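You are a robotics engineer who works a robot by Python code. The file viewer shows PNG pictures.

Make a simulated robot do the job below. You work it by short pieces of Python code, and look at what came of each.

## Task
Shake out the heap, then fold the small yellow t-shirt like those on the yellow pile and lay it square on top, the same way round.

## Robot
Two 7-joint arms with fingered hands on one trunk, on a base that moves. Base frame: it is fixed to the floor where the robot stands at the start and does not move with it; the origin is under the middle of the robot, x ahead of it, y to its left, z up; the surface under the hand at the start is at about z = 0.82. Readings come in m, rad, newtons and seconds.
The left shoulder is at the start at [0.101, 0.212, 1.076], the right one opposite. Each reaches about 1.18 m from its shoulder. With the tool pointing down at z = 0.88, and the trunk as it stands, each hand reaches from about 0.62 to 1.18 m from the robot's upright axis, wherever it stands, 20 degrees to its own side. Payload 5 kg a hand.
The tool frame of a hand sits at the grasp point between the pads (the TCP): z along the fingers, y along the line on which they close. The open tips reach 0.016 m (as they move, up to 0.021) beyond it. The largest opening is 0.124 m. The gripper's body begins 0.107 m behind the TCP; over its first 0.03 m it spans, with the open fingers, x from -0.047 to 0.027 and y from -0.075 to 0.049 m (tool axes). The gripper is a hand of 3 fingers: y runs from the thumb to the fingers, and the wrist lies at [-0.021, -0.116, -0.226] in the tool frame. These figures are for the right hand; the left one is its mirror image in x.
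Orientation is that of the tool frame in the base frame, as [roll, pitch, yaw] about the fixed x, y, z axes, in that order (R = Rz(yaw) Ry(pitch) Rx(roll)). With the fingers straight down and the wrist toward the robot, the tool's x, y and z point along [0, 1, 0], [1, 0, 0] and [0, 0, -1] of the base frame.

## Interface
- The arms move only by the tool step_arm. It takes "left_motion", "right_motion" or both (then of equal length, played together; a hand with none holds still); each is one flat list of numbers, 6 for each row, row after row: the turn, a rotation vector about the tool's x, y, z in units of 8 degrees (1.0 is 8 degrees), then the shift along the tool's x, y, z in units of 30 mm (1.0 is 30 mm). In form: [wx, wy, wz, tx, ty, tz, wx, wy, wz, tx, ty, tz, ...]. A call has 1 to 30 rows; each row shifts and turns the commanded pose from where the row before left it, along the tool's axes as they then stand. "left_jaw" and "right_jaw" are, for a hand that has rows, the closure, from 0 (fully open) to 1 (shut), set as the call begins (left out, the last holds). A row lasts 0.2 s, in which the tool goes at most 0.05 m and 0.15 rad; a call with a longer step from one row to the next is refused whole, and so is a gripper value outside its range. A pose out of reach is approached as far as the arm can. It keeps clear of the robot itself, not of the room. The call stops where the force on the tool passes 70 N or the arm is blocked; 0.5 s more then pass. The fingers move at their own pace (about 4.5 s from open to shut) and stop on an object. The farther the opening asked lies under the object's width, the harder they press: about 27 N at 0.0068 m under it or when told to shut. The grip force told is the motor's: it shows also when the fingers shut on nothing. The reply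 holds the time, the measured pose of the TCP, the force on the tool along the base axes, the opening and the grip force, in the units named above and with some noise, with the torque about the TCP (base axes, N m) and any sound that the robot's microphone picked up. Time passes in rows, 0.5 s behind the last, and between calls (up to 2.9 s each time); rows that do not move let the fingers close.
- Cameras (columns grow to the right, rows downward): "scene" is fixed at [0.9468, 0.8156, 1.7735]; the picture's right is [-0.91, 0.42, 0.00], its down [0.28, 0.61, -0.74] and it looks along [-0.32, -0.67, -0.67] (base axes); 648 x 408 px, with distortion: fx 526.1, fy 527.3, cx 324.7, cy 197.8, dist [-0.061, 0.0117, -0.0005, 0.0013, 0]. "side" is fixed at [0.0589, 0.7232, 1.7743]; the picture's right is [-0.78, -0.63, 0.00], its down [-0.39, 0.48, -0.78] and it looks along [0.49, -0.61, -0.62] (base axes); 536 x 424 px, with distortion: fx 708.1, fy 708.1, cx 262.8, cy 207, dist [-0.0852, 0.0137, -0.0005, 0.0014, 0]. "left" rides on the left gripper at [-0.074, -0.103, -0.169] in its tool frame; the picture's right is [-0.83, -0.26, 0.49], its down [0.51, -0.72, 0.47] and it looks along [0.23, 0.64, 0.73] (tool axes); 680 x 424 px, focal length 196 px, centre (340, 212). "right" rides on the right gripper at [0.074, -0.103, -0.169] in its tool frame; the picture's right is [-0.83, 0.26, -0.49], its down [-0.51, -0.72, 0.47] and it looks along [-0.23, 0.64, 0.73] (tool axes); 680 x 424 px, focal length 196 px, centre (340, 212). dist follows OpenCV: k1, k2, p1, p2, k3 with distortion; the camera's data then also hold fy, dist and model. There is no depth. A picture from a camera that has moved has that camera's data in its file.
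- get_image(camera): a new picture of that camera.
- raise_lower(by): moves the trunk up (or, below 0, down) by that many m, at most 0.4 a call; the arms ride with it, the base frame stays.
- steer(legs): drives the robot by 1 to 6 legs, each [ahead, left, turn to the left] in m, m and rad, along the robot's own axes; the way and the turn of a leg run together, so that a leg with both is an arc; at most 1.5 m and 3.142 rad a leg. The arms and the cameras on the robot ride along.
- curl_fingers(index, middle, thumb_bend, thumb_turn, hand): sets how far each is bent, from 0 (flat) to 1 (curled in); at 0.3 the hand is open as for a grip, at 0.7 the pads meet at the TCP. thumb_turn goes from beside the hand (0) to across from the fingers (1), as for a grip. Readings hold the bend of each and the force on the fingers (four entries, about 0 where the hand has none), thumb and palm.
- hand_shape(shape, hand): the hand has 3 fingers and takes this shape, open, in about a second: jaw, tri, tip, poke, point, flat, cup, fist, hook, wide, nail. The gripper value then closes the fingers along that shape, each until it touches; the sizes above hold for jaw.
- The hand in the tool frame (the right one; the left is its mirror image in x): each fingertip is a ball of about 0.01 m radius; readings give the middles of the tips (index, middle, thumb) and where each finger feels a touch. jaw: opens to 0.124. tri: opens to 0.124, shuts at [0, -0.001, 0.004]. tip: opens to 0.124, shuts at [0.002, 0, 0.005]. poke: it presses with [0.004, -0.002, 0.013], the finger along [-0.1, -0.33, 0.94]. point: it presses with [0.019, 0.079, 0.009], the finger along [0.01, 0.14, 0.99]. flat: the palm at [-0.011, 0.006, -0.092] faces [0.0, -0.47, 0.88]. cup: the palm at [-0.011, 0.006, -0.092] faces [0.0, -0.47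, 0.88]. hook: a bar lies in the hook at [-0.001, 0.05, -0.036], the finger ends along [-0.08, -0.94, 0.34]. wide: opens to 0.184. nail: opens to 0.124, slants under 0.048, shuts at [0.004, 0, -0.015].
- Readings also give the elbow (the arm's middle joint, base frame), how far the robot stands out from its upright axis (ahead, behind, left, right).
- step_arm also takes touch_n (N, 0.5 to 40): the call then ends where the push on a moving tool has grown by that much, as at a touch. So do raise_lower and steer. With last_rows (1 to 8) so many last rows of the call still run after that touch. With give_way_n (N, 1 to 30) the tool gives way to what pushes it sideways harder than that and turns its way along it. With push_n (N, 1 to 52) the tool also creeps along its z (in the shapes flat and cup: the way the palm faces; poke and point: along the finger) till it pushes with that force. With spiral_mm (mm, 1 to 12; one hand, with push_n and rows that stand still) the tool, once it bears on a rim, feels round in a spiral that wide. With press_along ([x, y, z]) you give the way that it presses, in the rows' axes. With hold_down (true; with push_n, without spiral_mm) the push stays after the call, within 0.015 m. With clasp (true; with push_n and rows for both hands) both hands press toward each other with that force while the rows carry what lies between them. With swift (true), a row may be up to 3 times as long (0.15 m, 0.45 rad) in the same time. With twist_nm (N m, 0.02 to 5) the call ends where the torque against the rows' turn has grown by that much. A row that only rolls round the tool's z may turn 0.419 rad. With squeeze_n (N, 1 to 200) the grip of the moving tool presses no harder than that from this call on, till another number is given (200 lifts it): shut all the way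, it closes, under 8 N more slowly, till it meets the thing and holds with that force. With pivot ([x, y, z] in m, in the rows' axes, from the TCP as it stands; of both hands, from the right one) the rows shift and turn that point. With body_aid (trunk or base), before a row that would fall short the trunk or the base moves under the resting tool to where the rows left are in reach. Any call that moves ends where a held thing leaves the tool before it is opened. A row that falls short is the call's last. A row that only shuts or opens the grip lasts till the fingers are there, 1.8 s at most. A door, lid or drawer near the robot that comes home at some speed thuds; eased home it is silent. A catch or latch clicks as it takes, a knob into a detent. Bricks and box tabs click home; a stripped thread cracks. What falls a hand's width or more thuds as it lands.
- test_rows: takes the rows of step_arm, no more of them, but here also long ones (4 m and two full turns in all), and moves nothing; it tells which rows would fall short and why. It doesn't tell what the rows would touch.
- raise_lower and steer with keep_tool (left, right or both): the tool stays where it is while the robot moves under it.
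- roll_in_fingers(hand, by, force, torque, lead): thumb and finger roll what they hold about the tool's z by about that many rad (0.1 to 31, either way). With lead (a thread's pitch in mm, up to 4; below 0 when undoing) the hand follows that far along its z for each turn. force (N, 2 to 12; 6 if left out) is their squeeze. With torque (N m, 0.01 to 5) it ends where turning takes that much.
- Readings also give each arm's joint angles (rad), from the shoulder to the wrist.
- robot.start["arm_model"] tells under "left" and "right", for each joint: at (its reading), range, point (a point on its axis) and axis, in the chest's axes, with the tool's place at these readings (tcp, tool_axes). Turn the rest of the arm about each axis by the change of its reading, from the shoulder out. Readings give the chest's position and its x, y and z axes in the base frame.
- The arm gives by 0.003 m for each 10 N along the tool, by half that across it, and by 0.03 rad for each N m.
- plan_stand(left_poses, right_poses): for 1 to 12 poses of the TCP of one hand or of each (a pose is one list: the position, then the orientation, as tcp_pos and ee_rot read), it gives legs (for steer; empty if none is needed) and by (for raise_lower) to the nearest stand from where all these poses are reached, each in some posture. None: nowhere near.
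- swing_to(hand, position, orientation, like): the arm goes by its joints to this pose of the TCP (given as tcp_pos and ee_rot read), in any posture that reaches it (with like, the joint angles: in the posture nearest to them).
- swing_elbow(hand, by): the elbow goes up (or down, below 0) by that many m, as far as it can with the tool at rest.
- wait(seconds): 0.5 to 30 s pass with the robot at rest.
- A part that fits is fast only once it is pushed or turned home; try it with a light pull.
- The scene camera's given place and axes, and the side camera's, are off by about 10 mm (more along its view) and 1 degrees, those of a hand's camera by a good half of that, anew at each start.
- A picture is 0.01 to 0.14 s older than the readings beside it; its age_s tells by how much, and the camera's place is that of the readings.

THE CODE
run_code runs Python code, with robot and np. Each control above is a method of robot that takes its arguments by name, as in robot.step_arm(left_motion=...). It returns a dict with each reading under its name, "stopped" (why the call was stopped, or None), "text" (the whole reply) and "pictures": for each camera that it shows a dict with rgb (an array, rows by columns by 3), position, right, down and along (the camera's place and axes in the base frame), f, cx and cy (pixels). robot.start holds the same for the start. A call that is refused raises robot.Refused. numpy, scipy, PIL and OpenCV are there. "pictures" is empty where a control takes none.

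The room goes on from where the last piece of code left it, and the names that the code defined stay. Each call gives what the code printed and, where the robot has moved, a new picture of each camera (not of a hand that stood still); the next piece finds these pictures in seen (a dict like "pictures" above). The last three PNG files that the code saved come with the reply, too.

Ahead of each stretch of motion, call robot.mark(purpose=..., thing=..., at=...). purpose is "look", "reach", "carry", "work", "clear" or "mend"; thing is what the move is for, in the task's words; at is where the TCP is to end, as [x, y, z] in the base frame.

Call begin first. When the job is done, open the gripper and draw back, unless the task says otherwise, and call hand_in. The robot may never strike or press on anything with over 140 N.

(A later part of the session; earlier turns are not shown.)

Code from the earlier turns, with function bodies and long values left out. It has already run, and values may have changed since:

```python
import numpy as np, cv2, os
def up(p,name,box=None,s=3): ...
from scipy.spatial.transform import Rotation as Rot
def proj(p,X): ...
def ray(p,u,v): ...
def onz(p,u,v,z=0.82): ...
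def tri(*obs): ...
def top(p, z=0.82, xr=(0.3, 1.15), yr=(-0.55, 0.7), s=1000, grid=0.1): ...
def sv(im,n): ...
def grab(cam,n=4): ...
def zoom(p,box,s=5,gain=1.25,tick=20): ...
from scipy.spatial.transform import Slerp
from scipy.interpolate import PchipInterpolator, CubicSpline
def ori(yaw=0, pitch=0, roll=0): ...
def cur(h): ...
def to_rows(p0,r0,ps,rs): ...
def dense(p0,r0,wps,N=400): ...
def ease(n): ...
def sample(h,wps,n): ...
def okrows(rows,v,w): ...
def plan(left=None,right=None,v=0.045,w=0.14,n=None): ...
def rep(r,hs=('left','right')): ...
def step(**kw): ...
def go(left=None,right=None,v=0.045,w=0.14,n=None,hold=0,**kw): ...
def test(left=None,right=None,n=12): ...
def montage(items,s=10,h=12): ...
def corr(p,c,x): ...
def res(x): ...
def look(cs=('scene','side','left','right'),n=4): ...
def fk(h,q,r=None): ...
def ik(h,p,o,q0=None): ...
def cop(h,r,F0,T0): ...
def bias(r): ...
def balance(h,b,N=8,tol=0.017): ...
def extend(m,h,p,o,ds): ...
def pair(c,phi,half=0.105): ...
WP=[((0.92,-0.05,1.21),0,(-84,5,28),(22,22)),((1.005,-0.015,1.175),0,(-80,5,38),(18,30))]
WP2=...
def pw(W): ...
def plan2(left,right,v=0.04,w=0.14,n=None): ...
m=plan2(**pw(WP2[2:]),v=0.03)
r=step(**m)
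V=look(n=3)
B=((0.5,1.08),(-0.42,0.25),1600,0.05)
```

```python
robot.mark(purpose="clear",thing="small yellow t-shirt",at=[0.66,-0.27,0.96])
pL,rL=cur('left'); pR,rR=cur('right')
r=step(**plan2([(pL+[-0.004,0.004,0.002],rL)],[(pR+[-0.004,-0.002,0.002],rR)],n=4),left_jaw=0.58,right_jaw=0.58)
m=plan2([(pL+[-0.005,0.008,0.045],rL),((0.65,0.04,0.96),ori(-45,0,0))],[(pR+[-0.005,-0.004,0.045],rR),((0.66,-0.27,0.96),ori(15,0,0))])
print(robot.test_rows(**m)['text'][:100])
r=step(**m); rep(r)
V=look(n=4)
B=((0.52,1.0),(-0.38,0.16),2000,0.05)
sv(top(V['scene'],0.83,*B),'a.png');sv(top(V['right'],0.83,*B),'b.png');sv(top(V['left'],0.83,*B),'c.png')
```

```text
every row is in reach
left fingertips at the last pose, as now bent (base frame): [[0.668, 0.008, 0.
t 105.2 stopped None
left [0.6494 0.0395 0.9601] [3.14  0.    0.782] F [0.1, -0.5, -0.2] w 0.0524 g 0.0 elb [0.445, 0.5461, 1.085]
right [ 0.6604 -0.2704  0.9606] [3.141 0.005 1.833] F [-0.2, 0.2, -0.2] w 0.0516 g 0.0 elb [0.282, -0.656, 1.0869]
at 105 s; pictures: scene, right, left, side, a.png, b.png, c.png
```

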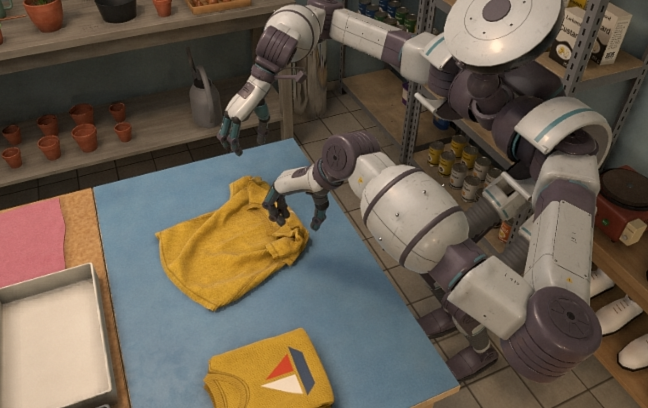

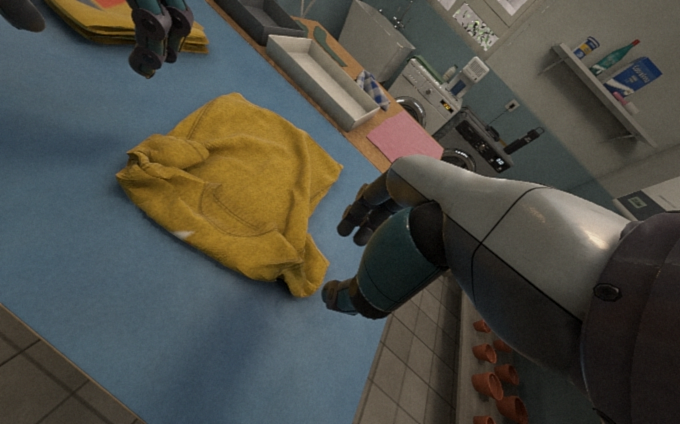

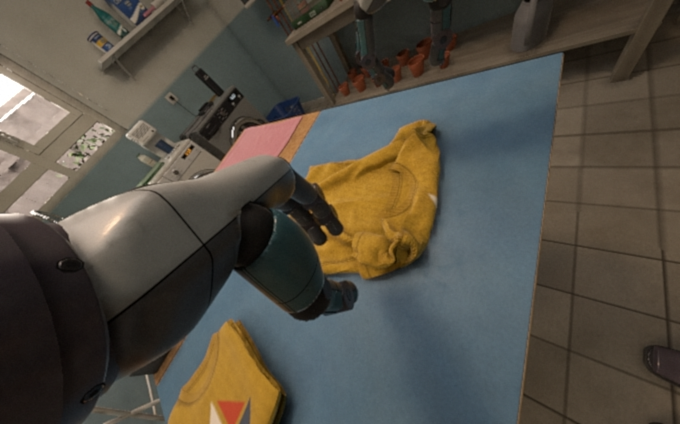

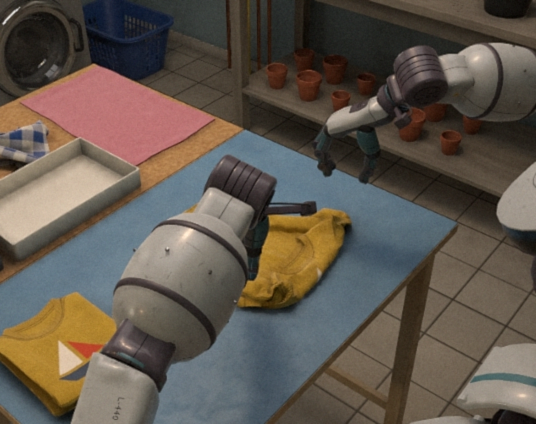

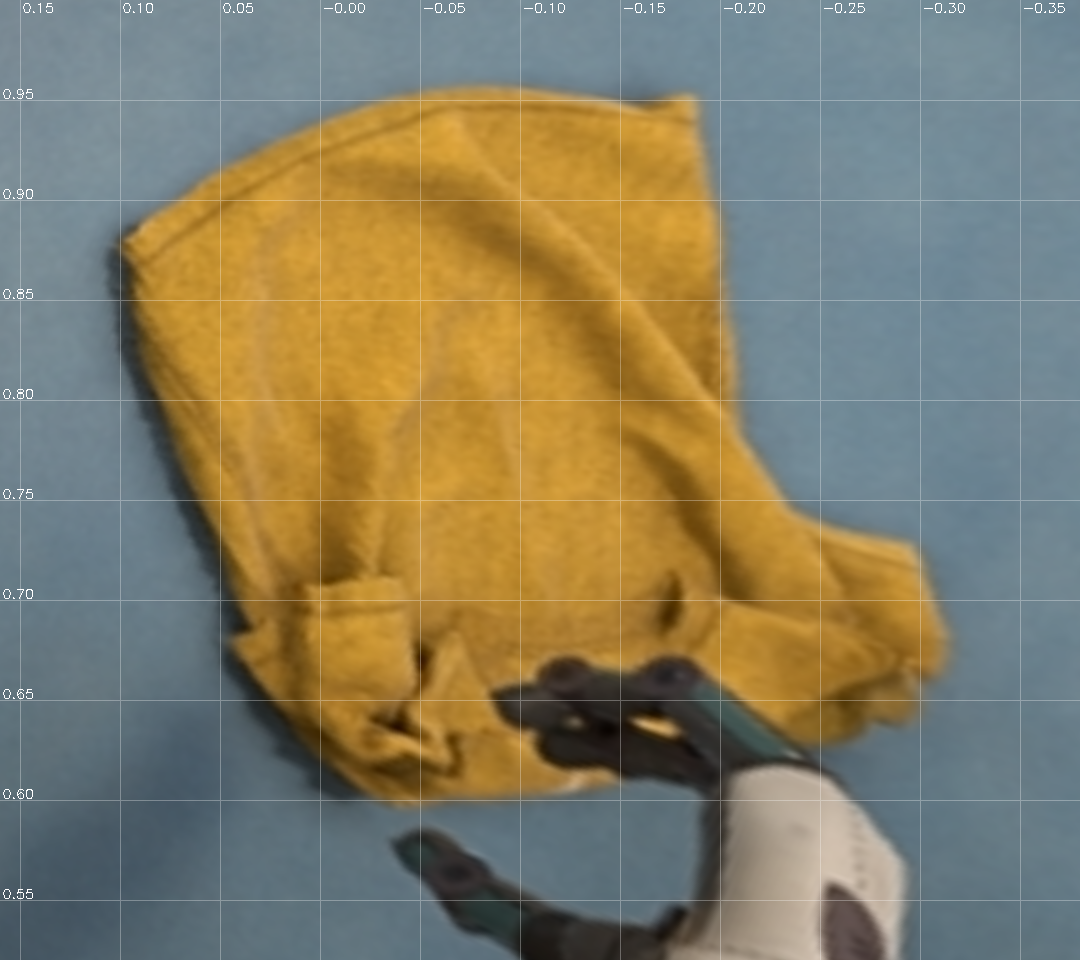

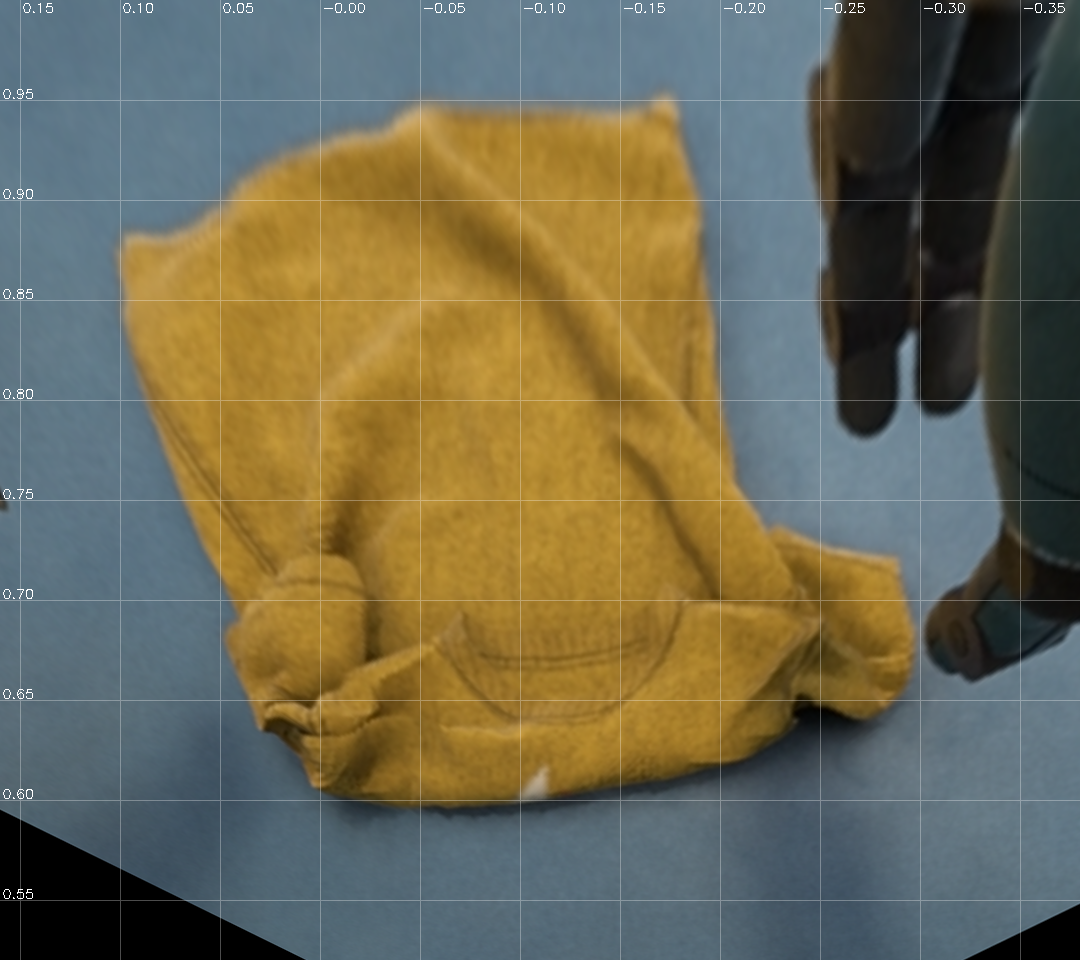

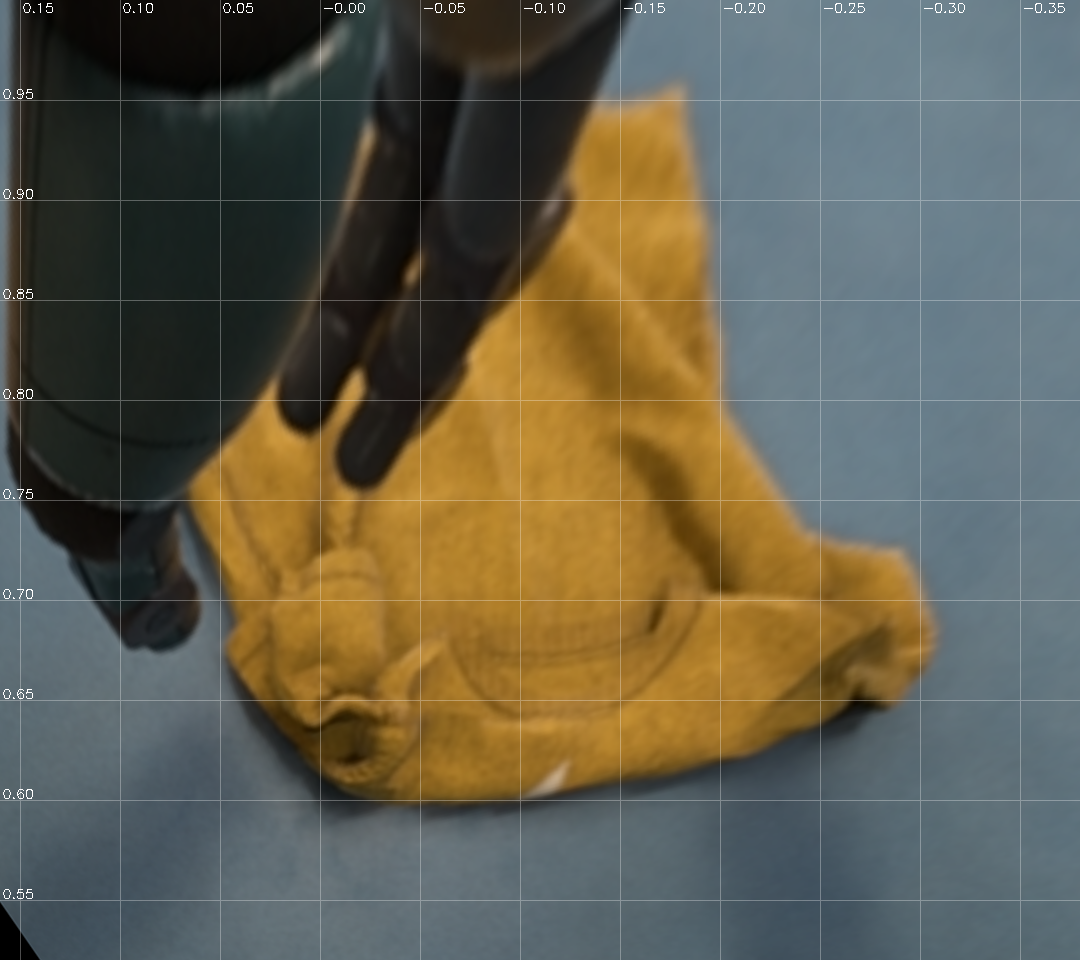

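```python
oL=ori(-72,1.5,0); oR=ori(-84,-1.5,0)
PL=np.array([0.868,0.078,0.836]); PR=np.array([0.932,-0.166,0.836])
robot.mark(purpose="reach",thing="small yellow t-shirt (hem corners)",at=list(PR))
m=plan2([((0.80,0.07,0.95),ori(-63)),(PL+[0,0,0.06],oL)],[((0.83,-0.21,0.95),ori(-52)),(PR+[0,0,0.06],oR)],v=0.045,w=0.148)
t=robot.test_rows(**m)['text']; print(t[:200],len(m['left_motion'])//6)
m2=plan2([(PL,oL),((1.02,0.04,0.86),ori(-90,0,15))],[(PR,oR),((1.02,-0.21,0.86),ori(-90,0,15))],n=25); print(robot.test_rows(**m2)['text'][:400])
if t.startswith('every'):
    r=step(**m,left_jaw=0.62,right_jaw=0.62); rep(r)
    V=look(n=4)
    B=((0.72,1.0),(-0.28,0.18),2500,0.05)
    sv(top(V['right'],0.828,*B),'b.png');sv(top(V['left'],0.828,*B),'c.png')
```

```text
every row is in reach
left fingertips at the last pose, as now bent (base frame): [[0.871, 0.042, 0.892], [0.893, 0.049, 0.893], [0.856, 0.114, 0.893]]
right fingertips at the last pose, as now bent ( 15
every row is in reach
left fingertips at the last pose, as now bent (base frame): [[1.013, 0.005, 0.854], [1.036, 0.005, 0.86], [1.021, 0.078, 0.858]]
right fingertips at the last pose, as now bent (base frame): [[1.029, -0.244, 0.858], [1.006, -0.245, 0.851], [1.021, -0.172, 0.857]]
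t 108.8 stopped None
left [0.8679 0.0788 0.8967] [ 3.116 -0.005  0.32 ] F [-0.1, -0.4, -0.1] w 0.0464 g 0.1 elb [0.5049, 0.467, 1.0349]
right [ 0.9315 -0.1651  0.8961] [-3.114e+00  2.000e-03  1.030e-01] F [-0.2, -0.2, 0.0] w 0.0459 g 0.0 elb [0.5571, -0.3368, 1.1579]
at 109 s; pictures: scene, right, left, side, b.png, c.png
```

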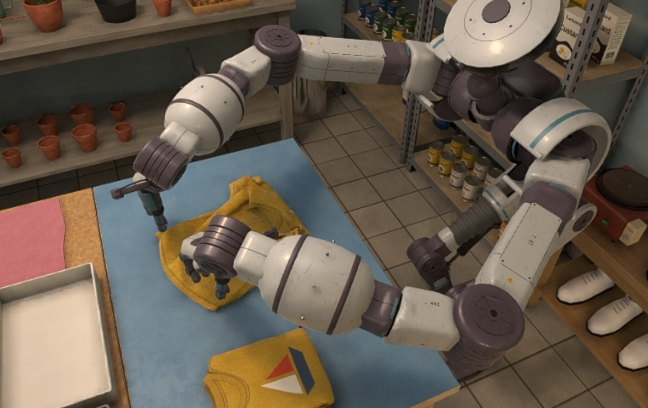

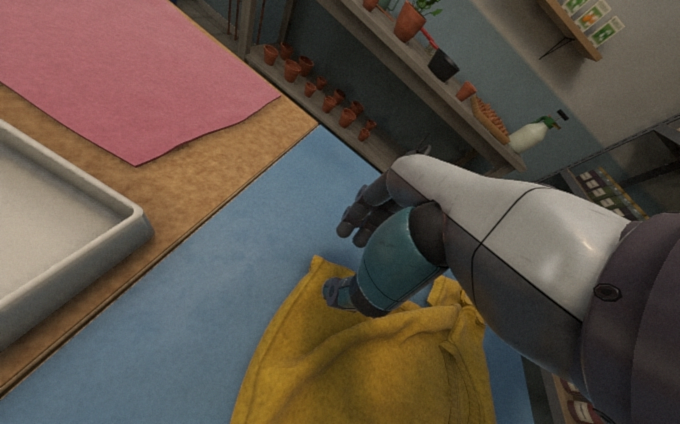

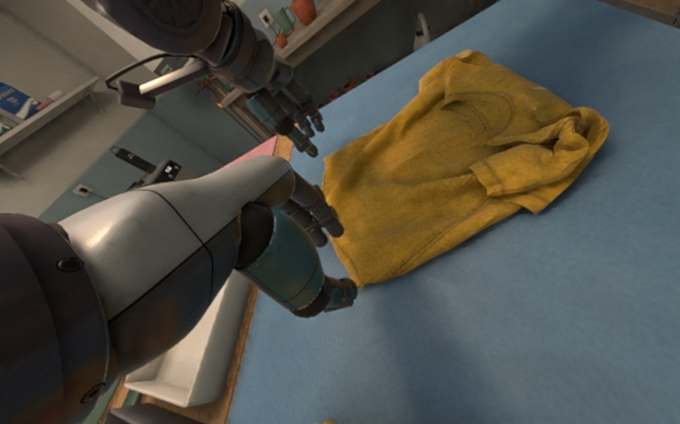

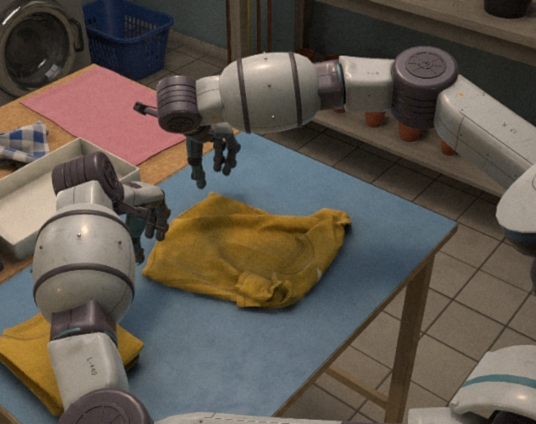

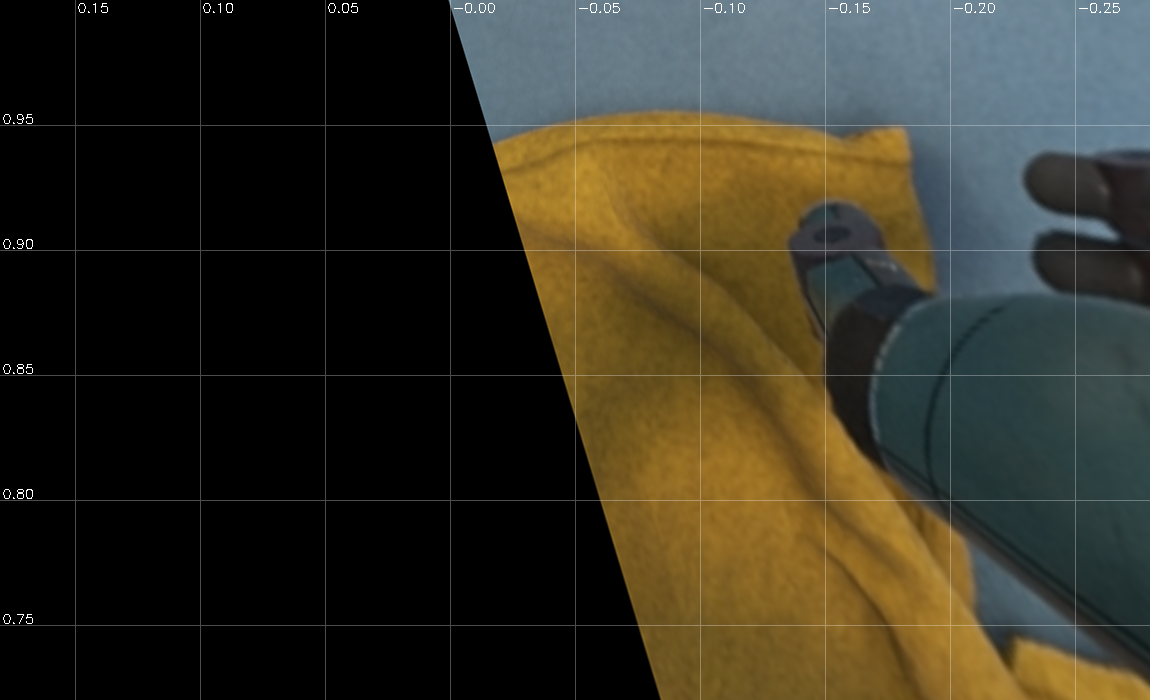

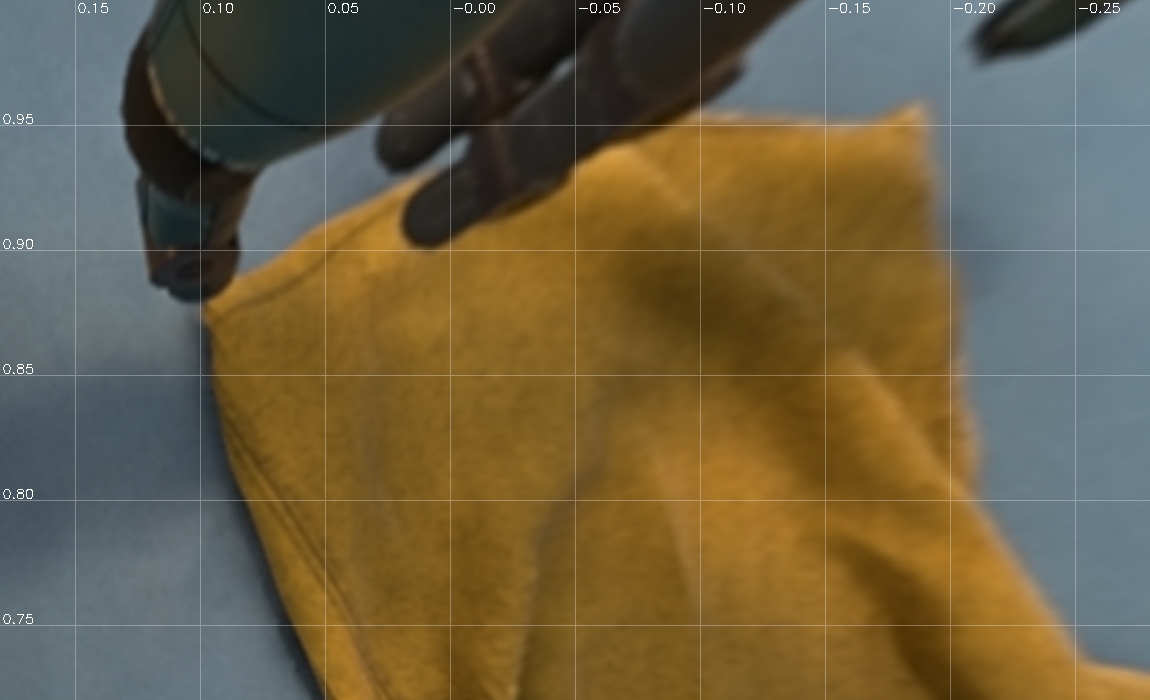

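```python
PL=np.array([0.872,0.079,0.836]); PR=np.array([0.930,-0.167,0.836])
r=step(**plan2([(PL+[0,0,0.009],oL)],[(PR+[0,0,0.009],oR)],n=4)); rep(r); b=bias(r)
Z=lambda n:[0.]*6*n
r=step(left_motion=Z(6),right_motion=Z(6),push_n=8); rep(r)
for h in ('left','right'): print(h,cop(h,r,*b[h]))
V=look(['left','right'],2)
sv(zoom(V['left'],(280,190,420,340),5,gain=1.4),'a.png'); sv(zoom(V['right'],(260,190,400,340),5,gain=1.5),'b.png')
```

```text
t 110.1 stopped None
left [0.8725 0.0792 0.8449] [ 3.116 -0.005  0.311] F [0.2, -0.3, -0.1] w 0.0464 g 0.1 elb [0.503, 0.465, 1.011]
right [ 0.9305 -0.1665  0.8452] [-3.114e+00  2.000e-03  1.050e-01] F [-0.4, 0.1, 0.0] w 0.0459 g 0.0 elb [0.5601, -0.3401, 1.1331]
t 111.7 stopped None
left [0.8722 0.0788 0.8353] [ 3.119e+00 -2.000e-03  3.130e-01] F [0.4, 0.5, 7.7] w 0.0469 g 0.1 elb [0.503, 0.4632, 1.0061]
right [ 0.9301 -0.1663  0.8376] [-3.121 -0.005  0.104] F [1.5, -0.7, 7.6] w 0.0465 g 0.0 elb [0.5599, -0.3401, 1.1279]
left (array([0.2, 0.8, 7.8]), array([-0.001, -0.014, -0.   ]))
right (array([ 1.9, -0.8,  7.6]), array([ 0.01 ,  0.026, -0.   ]))
at 112 s; pictures: scene, right, left, side, a.png, b.png
```

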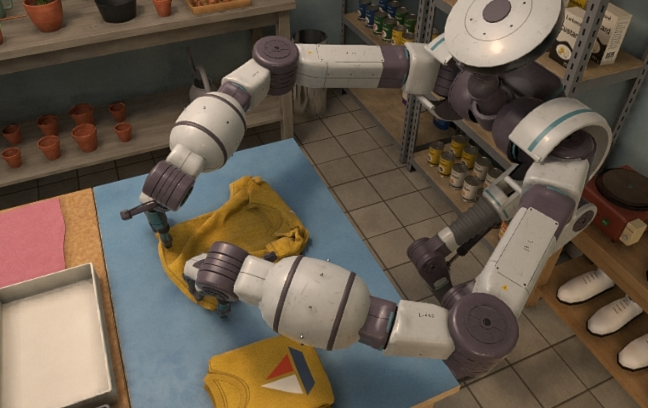

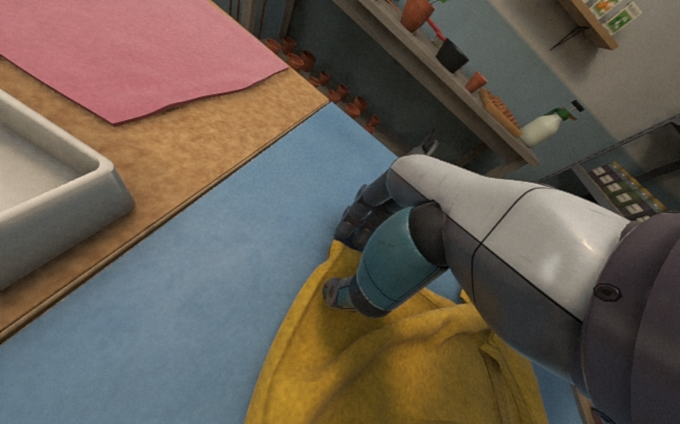

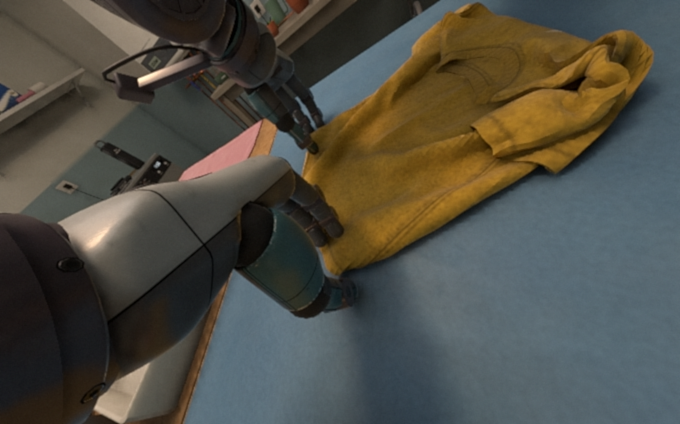

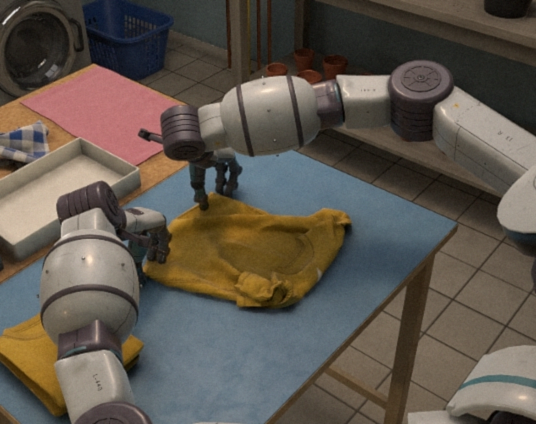

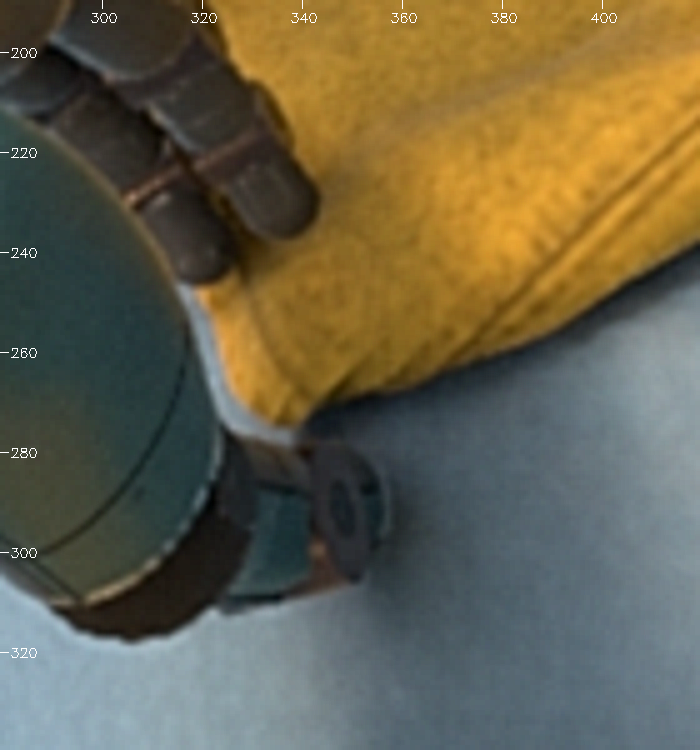

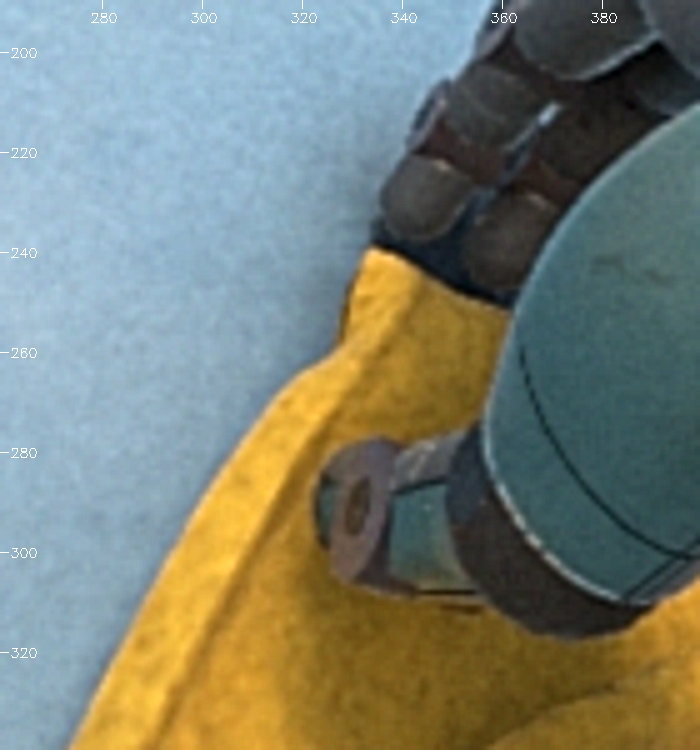

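```python
r=step(left_motion=[0.12,0,0,0,0,0]+Z(3),right_motion=[-0.2,0,0,0,0,0]+Z(3),push_n=8)
for h in ('left','right'): print(h,cop(h,r,*b[h]))
r=step(left_motion=Z(2),right_motion=Z(2),push_n=8,left_jaw=1.0,right_jaw=1.0); rep(r); print(r['left_fingertips'],r['right_fingertips'])
V=look(['left','right'],2)
sv(np.hstack([zoom(V['left'],(280,190,420,340),4,gain=1.4),zoom(V['right'],(260,190,400,340),4,gain=1.5)]),'a.png')
pL,rL=cur('left'); pR,rR=cur('right')
robot.mark(purpose="work",thing="small yellow t-shirt (pull straight by the hem)",at=list(pR+[0,0,0.05]))
r=step(**plan2([(pL+[0.005,0,0.05],rL)],[(pR+[0,0,0.05],rR)],n=4)); rep(r); print(r['left_fingertips'],r['right_fingertips'])
V=look(n=2)
sv(np.hstack([zoom(V['left'],(280,130,500,360),3,gain=1.4),zoom(V['right'],(200,190,420,420),3,gain=1.5)]),'b.png')
```

```text
left (array([1.3, 0.3, 7.2]), array([-0.003,  0.022,  0.   ]))
right (array([ 1.1, -0.6,  7.2]), array([-0.008, -0.034,  0.   ]))
t 115.8 stopped None
left [0.8726 0.0774 0.8348] [ 3.124e+00 -3.000e-03  3.120e-01] F [2.2, -2.1, 7.1] w 0.0 g 26.9 elb [0.504, 0.4609, 1.0061]
right [ 0.9295 -0.1637  0.8365] [-3.131e+00 -3.000e-03  1.060e-01] F [-0.4, 2.9, 6.9] w 0.0 g 26.7 elb [0.5619, -0.3351, 1.1281]
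[[-0.0088, 0.0175, 0.0042], [0.0147, 0.0033, 0.0042], [-0.0035, -0.0002, 0.0022]] [[0.0078, -0.001, 0.0038], [-0.0158, -0.0017, 0.0024], [-0.0015, -0.0194, 0.0038]]
t 117.0 stopped None
left [0.8779 0.0783 0.8803] [ 3.131e+00 -2.000e-03  3.120e-01] F [0.0, -0.8, -0.2] w 0.0 g 27.1 elb [0.511, 0.455, 1.0262]
right [ 0.9296 -0.1656  0.8814] [-3.138e+00 -2.000e-03  1.070e-01] F [-0.6, 0.3, -0.5] w 0.0 g 27.3 elb [0.5578, -0.3371, 1.1509]
[[-0.0088, 0.0175, 0.0042], [0.0132, 0.0036, 0.0052], [-0.0035, -0.0002, 0.0022]] [[0.0081, -0.0006, 0.004], [-0.0158, -0.0017, 0.0024], [-0.0015, -0.0194, 0.0038]]
at 117 s; pictures: scene, right, left, side, a.png, b.png
```

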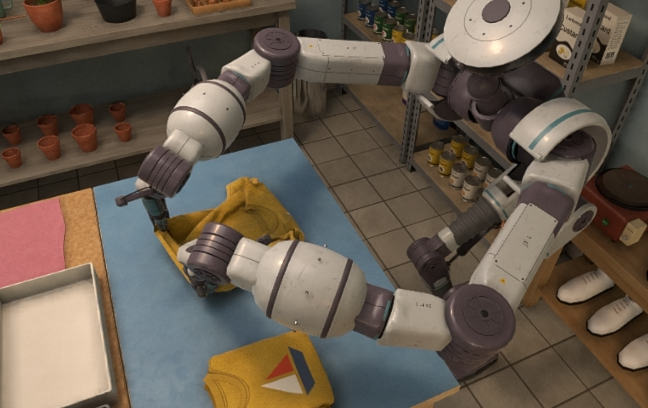

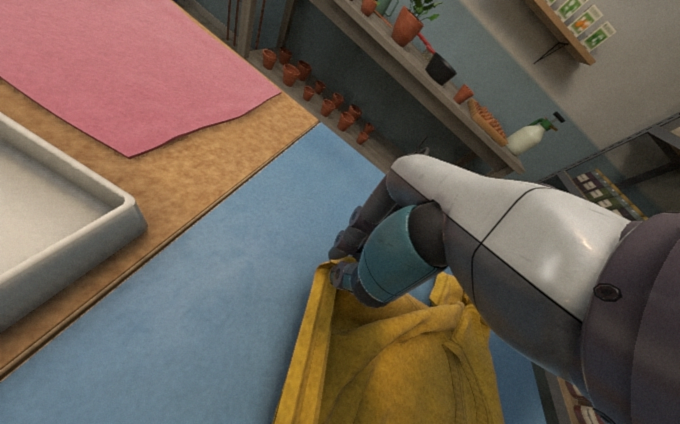

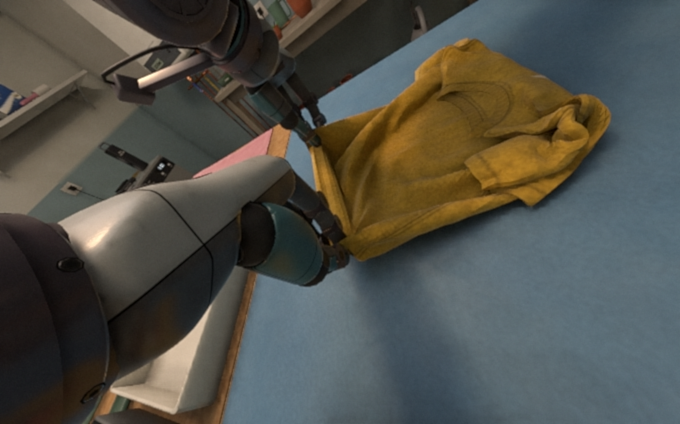

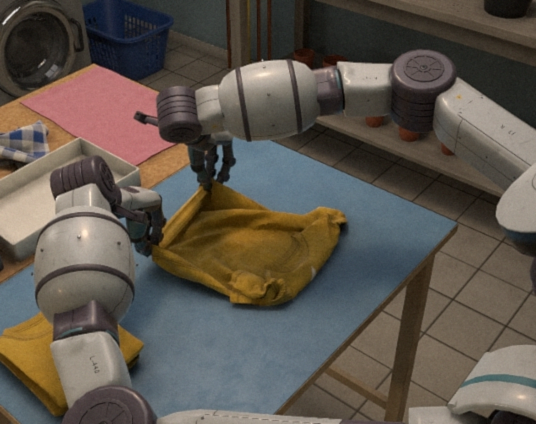

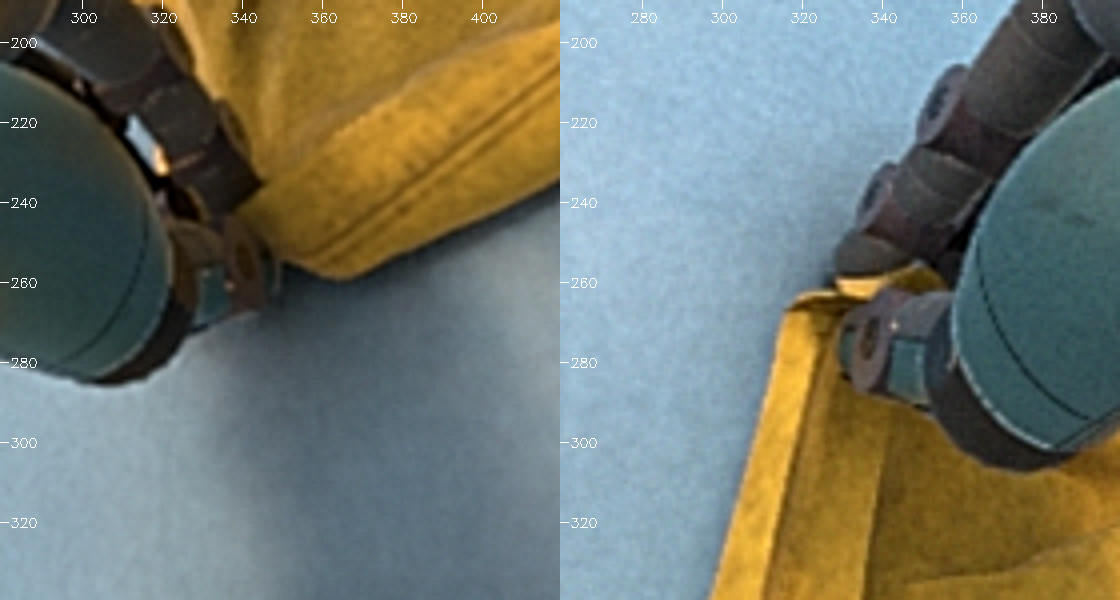

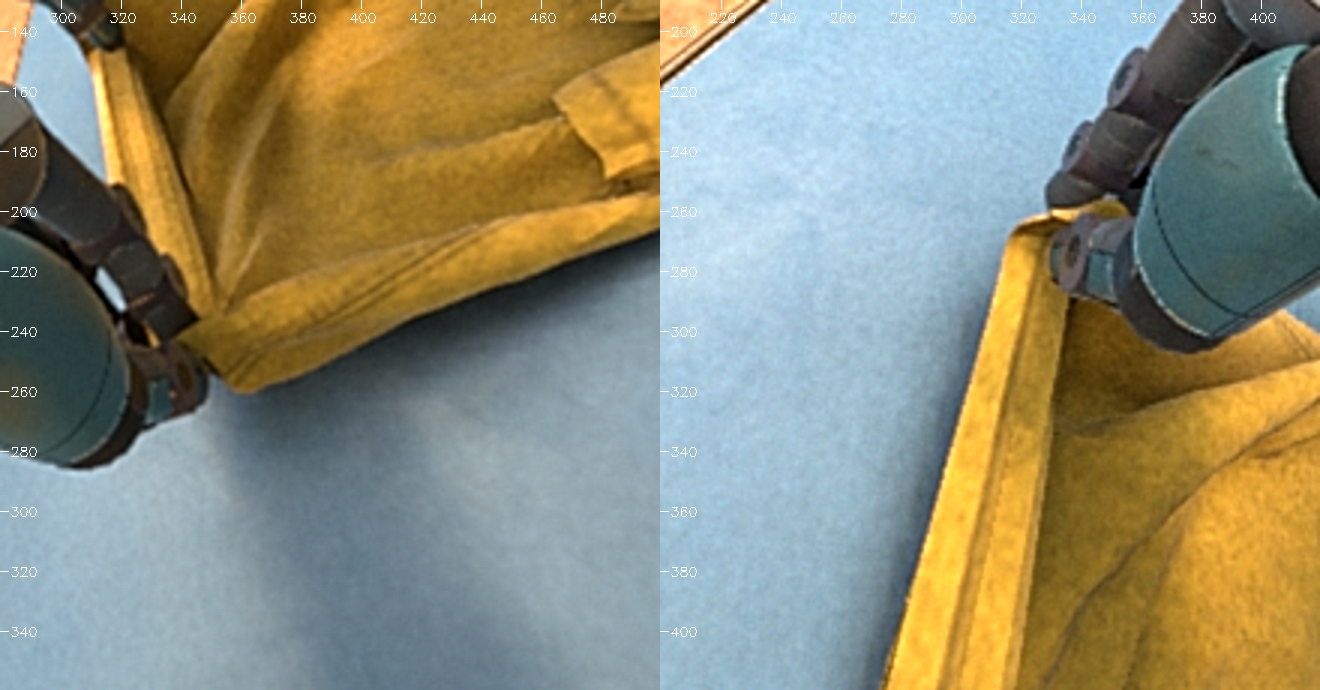

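```python
def pw2(W,half=0.1245): return dict(left=[(pair(c,ph,half)[0],ori(*a)) for c,ph,a,b in W],right=[(pair(c,ph,half)[1],ori(*b)) for c,ph,a,b in W])
W1=[((0.84,-0.055,1.02),7,(-78,0,8),(-86,5,8)),((0.74,-0.07,1.17),2,(-82,0,15),(-85,8,15)),((0.70,-0.08,1.30),0,(-84,0,20),(-84,10,22))]
W2=[((0.62,-0.08,1.26),0,(-84,0,10),(-84,10,12)),((0.80,-0.08,1.10),0,(-84,0,15),(-84,5,15)),((0.95,-0.08,0.95),0,(-85,0,15),(-86,0,15)),((1.02,-0.08,0.85),0,(-85,0,12),(-88,0,12))]
print(robot.test_rows(**plan2(**pw2(W1),n=12))['text'][:500])
print(robot.test_rows(**plan2(**pw2(W1+W2),n=30))['text'][:600])
for h in ('left','right'):
    q=None
    for p,o in pw2(W1+W2)[h]:
        q,pts=ik(h,p,o,q); print(h,np.round(q,2),np.round(pts[3],2),np.round(pts[5],2))
```

```text
right hand would fall short: row 8, 9, 10, 11, 12 (row 8: joint 1, 6 at its end (1 is at the shoulder); short by 0.014 m and 0.017 rad; the last pose is in reach with the trunk moved by 0.15 m; with body_aid the robot looks for a place from which the rows are in reach)
left fingertips at the last pose, as now bent (base frame): [[0.696, 0.026, 1.293], [0.715, 0.043, 1.3], [0.698, 0.046, 1.297]]
right fingertips at the last pose, as now bent (base frame): [[0.709, -0.203, 1.299], [0.686, -0.203, 
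right hand would fall short: row 10, 11, 12, 13, 14, 15, 16, 17, 18 (row 10: joint 1, 6 at its end (1 is at the shoulder); short by 0.008 m and 0.0 rad; another posture of the arm reaches the last pose; with body_aid the robot looks for a place from which the rows are in reach)
left fingertips at the last pose, as now bent (base frame): [[1.013, 0.027, 0.843], [1.033, 0.043, 0.847], [1.016, 0.046, 0.846]]
right fingertips at the last pose, as now bent (base frame): [[1.029, -0.205, 0.848], [1.005, -0.203, 0.844], [1.019, -0.186, 0.847]]
left [ 2.21  0.65 -1.21  1.54  1.74 -1.3  -0.52] [0.5  0.48 1.09] [0.79 0.18 1.25]
left [ 2.39  0.68 -1.13  1.69  1.8  -1.41 -0.41] [0.48 0.49 1.16] [0.68 0.16 1.39]
left [ 2.56  0.61 -1.07  1.6   1.85 -1.52 -0.41] [0.48 0.46 1.24] [0.63 0.15 1.52]
left [ 2.52  0.68 -1.05  1.77  1.99 -1.53 -0.23] [0.47 0.49 1.22] [0.59 0.16 1.49]
left [ 2.29  0.63 -1.16  1.59  1.75 -1.34 -0.55] [0.5  0.47 1.13] [0.75 0.16 1.32]
left [ 2.14  0.46 -1.22  1.16  1.7  -1.23 -0.92] [0.54 0.39 1.06] [0.9  0.16 1.17]
left [ 2.09  0.27 -1.22  0.73  1.74 -1.22 -1.19] [0.57 0.31 1.03] [0.98 0.16 1.08]
right [ 2.58  0.46 -1.8   1.48 -1.82  2.03 -0.75] [ 0.52 -0.39  1.23] [ 0.79 -0.05  1.23]
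right [ 2.79  0.58 -1.71  1.75 -1.73  2.21 -0.65] [ 0.45 -0.44  1.3 ] [ 0.66 -0.06  1.36]
right [ 2.96  0.59 -1.65  1.74 -1.74  2.29 -0.72] [ 0.41 -0.45  1.36] [ 0.59 -0.06  1.48]
right [ 2.94  0.63 -1.61  1.89 -1.51  2.41 -0.61] [ 0.4  -0.47  1.35] [ 0.54 -0.06  1.45]
right [ 2.69  0.59 -1.75  1.7  -1.82  2.07 -0.69] [ 0.47 -0.45  1.27] [ 0.71 -0.08  1.3 ]
right [ 2.46  0.45 -1.82  1.3  -1.96  1.78 -0.79] [ 0.53 -0.39  1.18] [ 0.86 -0.09  1.16]
right [ 2.31  0.28 -1.85  0.92 -1.98  1.65 -0.91] [ 0.57 -0.31  1.12] [ 0.95 -0.09  1.07]
at 117 s; pictures: scene, side
```

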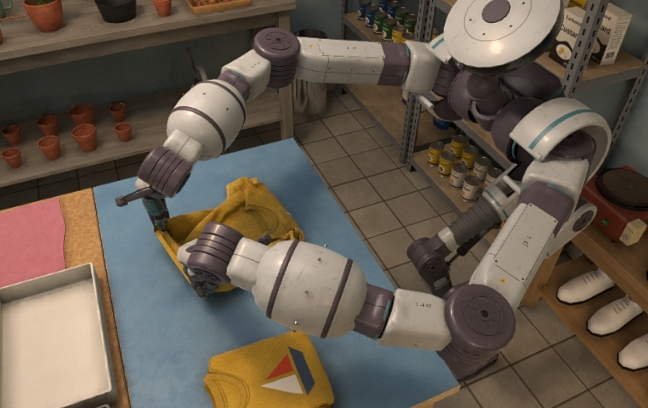

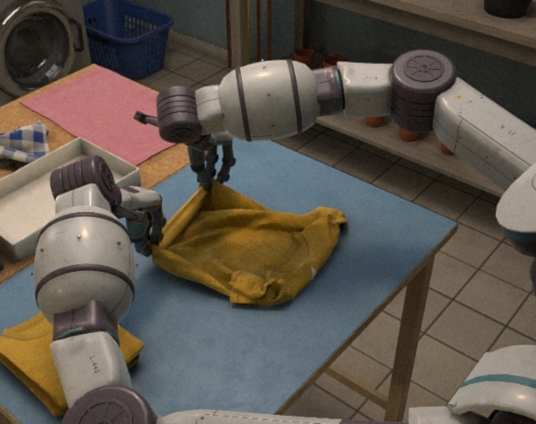

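```python
W1=[((0.84,-0.055,1.02),7,(-78,0,18),(-86,-8,18)),((0.75,-0.07,1.17),2,(-82,0,35),(-85,-15,35)),((0.73,-0.08,1.29),0,(-84,0,45),(-84,-18,45))]
W2=[((0.66,-0.08,1.26),0,(-84,0,35),(-84,-22,35)),((0.82,-0.08,1.10),0,(-84,0,30),(-84,-12,30)),((0.95,-0.08,0.95),0,(-85,0,20),(-86,-4,20)),((1.02,-0.08,0.85),0,(-85,0,12),(-88,0,12))]
print(robot.test_rows(**plan2(**pw2(W1),n=12))['text'][:300])
print(robot.test_rows(**plan2(**pw2(W1+W2),n=30))['text'][:500])
for h in ('left','right'):
    q=None
    for p,o in pw2(W1+W2)[h]:
        q,pts=ik(h,p,o,q); print(h,np.round(q,2),np.round(pts[3],2),np.round(pts[5],2))
```

```text
every row is in reach
left fingertips at the last pose, as now bent (base frame): [[0.729, 0.027, 1.281], [0.744, 0.043, 1.295], [0.729, 0.046, 1.286]]
right fingertips at the last pose, as now bent (base frame): [[0.738, -0.201, 1.293], [0.72, -0.201, 1.277], [0.725, -0.184, 1.292]]
every row is in reach
left fingertips at the last pose, as now bent (base frame): [[1.013, 0.026, 0.843], [1.033, 0.043, 0.846], [1.016, 0.046, 0.846]]
right fingertips at the last pose, as now bent (base frame): [[1.029, -0.204, 0.848], [1.005, -0.203, 0.844], [1.019, -0.186, 0.847]]
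left [ 2.21  0.7  -1.23  1.66  1.61 -1.21 -0.5 ] [0.49 0.49 1.09] [0.75 0.17 1.24]
left [ 2.39  0.75 -1.15  1.89  1.53 -1.25 -0.42] [0.46 0.51 1.16] [0.62 0.15 1.37]
left [ 2.53  0.7  -1.1   1.84  1.53 -1.3  -0.48] [0.46 0.49 1.22] [0.57 0.14 1.46]
left [ 2.53  0.73 -1.07  1.94  1.67 -1.37 -0.34] [0.45 0.51 1.21] [0.54 0.15 1.46]
left [ 2.29  0.68 -1.19  1.71  1.55 -1.19 -0.57] [0.49 0.49 1.12] [0.71 0.15 1.31]
left [ 2.14  0.49 -1.23  1.24  1.65 -1.15 -0.91] [0.54 0.41 1.06] [0.88 0.15 1.17]
left [ 2.09  0.27 -1.22  0.73  1.75 -1.22 -1.19] [0.57 0.31 1.03] [0.98 0.16 1.08]
right [ 2.55  0.61 -1.71  1.63 -1.84  1.84 -0.64] [ 0.49 -0.46  1.21] [ 0.76 -0.1   1.24]
right [ 2.72  0.83 -1.56  1.97 -1.82  1.83 -0.52] [ 0.4  -0.54  1.25] [ 0.59 -0.16  1.36]
right [ 2.83  0.88 -1.47  1.96 -1.82  1.81 -0.59] [ 0.37 -0.56  1.28] [ 0.53 -0.18  1.45]
right [ 2.85  0.93 -1.42  2.03 -1.59  1.89 -0.57] [ 0.35 -0.57  1.27] [ 0.5  -0.2   1.45]
right [ 2.63  0.77 -1.64  1.83 -1.89  1.77 -0.6 ] [ 0.44 -0.52  1.23] [ 0.67 -0.15  1.3 ]
right [ 2.45  0.52 -1.78  1.38 -1.98  1.71 -0.72] [ 0.52 -0.42  1.18] [ 0.84 -0.11  1.16]
right [ 2.31  0.28 -1.84  0.92 -1.98  1.65 -0.91] [ 0.57 -0.31  1.12] [ 0.95 -0.09  1.07]
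at 117 s; pictures: scene, side
```

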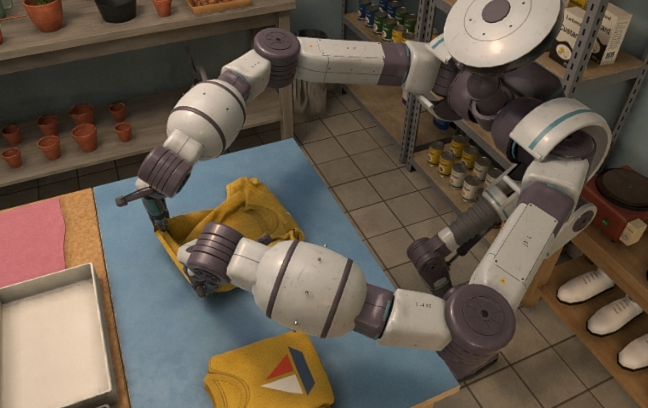

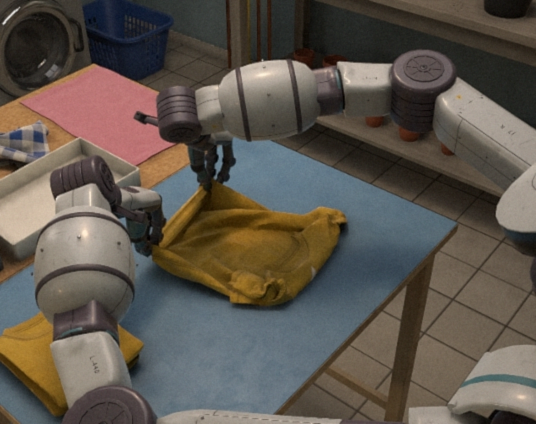

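```python
W1=[((0.84,-0.055,1.02),7,(-78,0,18),(-86,-8,18)),((0.74,-0.07,1.17),2,(-82,0,33),(-85,-16,33)),((0.68,-0.08,1.29),0,(-84,0,40),(-84,-22,40))]
robot.mark(purpose="work",thing="small yellow t-shirt (shake out by the hem)",at=[0.68,-0.205,1.29])
m=plan2(**pw2(W1),v=0.04); t=robot.test_rows(**m)['text']; print(t[:100])
if t.startswith('every'):
    r=step(**{k:x+Z(2) for k,x in m.items()}); rep(r); print(r['left_fingertips'],r['right_fingertips'])
```

```text
every row is in reach
left fingertips at the last pose, as now bent (base frame): [[0.678, 0.027, 1.
t 121.4 stopped None
left [0.6807 0.0451 1.2902] [ 3.141 -0.695  0.103] F [0.7, -0.8, -1.9] w 0.0 g 27.1 elb [0.4519, 0.503, 1.229]
right [ 0.6798 -0.2029  1.2897] [-2.761 -0.694  0.107] F [-0.2, -0.1, -0.4] w 0.0 g 27.0 elb [0.3558, -0.5679, 1.274]
[[-0.0095, 0.017, 0.0036], [0.0149, 0.0001, 0.0041], [-0.0035, -0.0002, 0.0022]] [[0.0081, -0.0006, 0.004], [-0.0158, -0.0017, 0.0024], [-0.0015, -0.0194, 0.0038]]
at 121 s; pictures: scene, right, left, side
```

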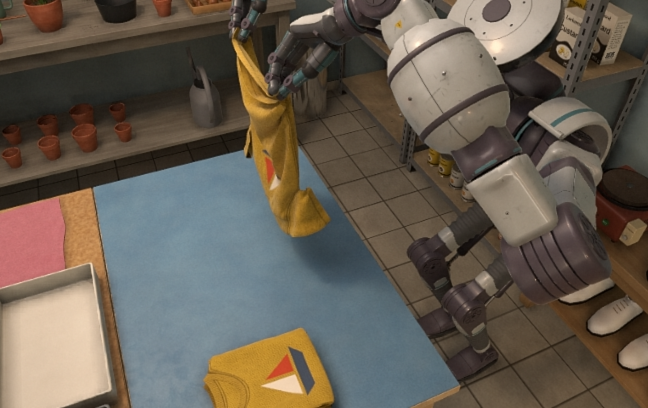

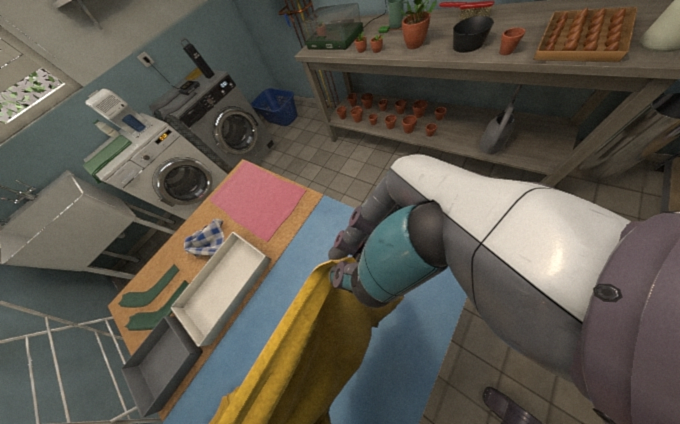

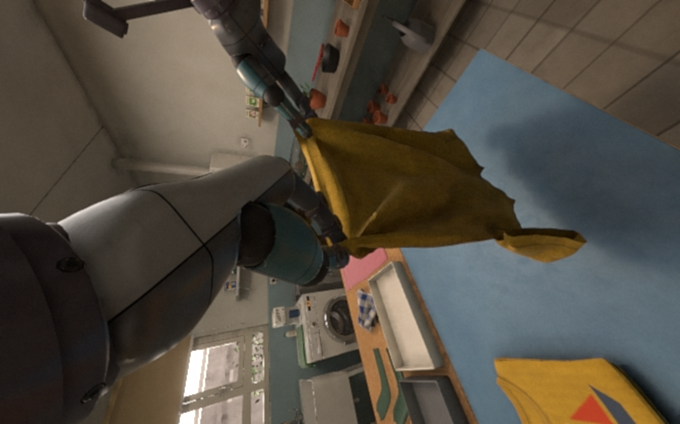

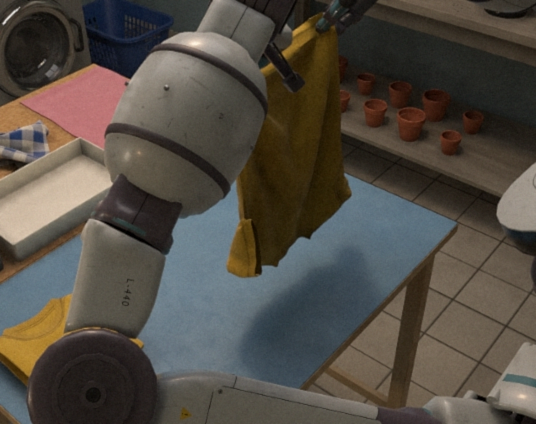

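```python
V=look(n=1)
sv(zoom(V['scene'],(220,20,350,250),4.5,gain=1.4,tick=10),'a.png')
sv(zoom(V['side'],(210,10,370,290),4,gain=1.8,tick=10),'b.png')
sv(zoom(V['left'],(290,100,610,280),4,gain=1.8,tick=20),'c.png')
```

```text
at 124 s; pictures: a.png, b.png, c.png
```

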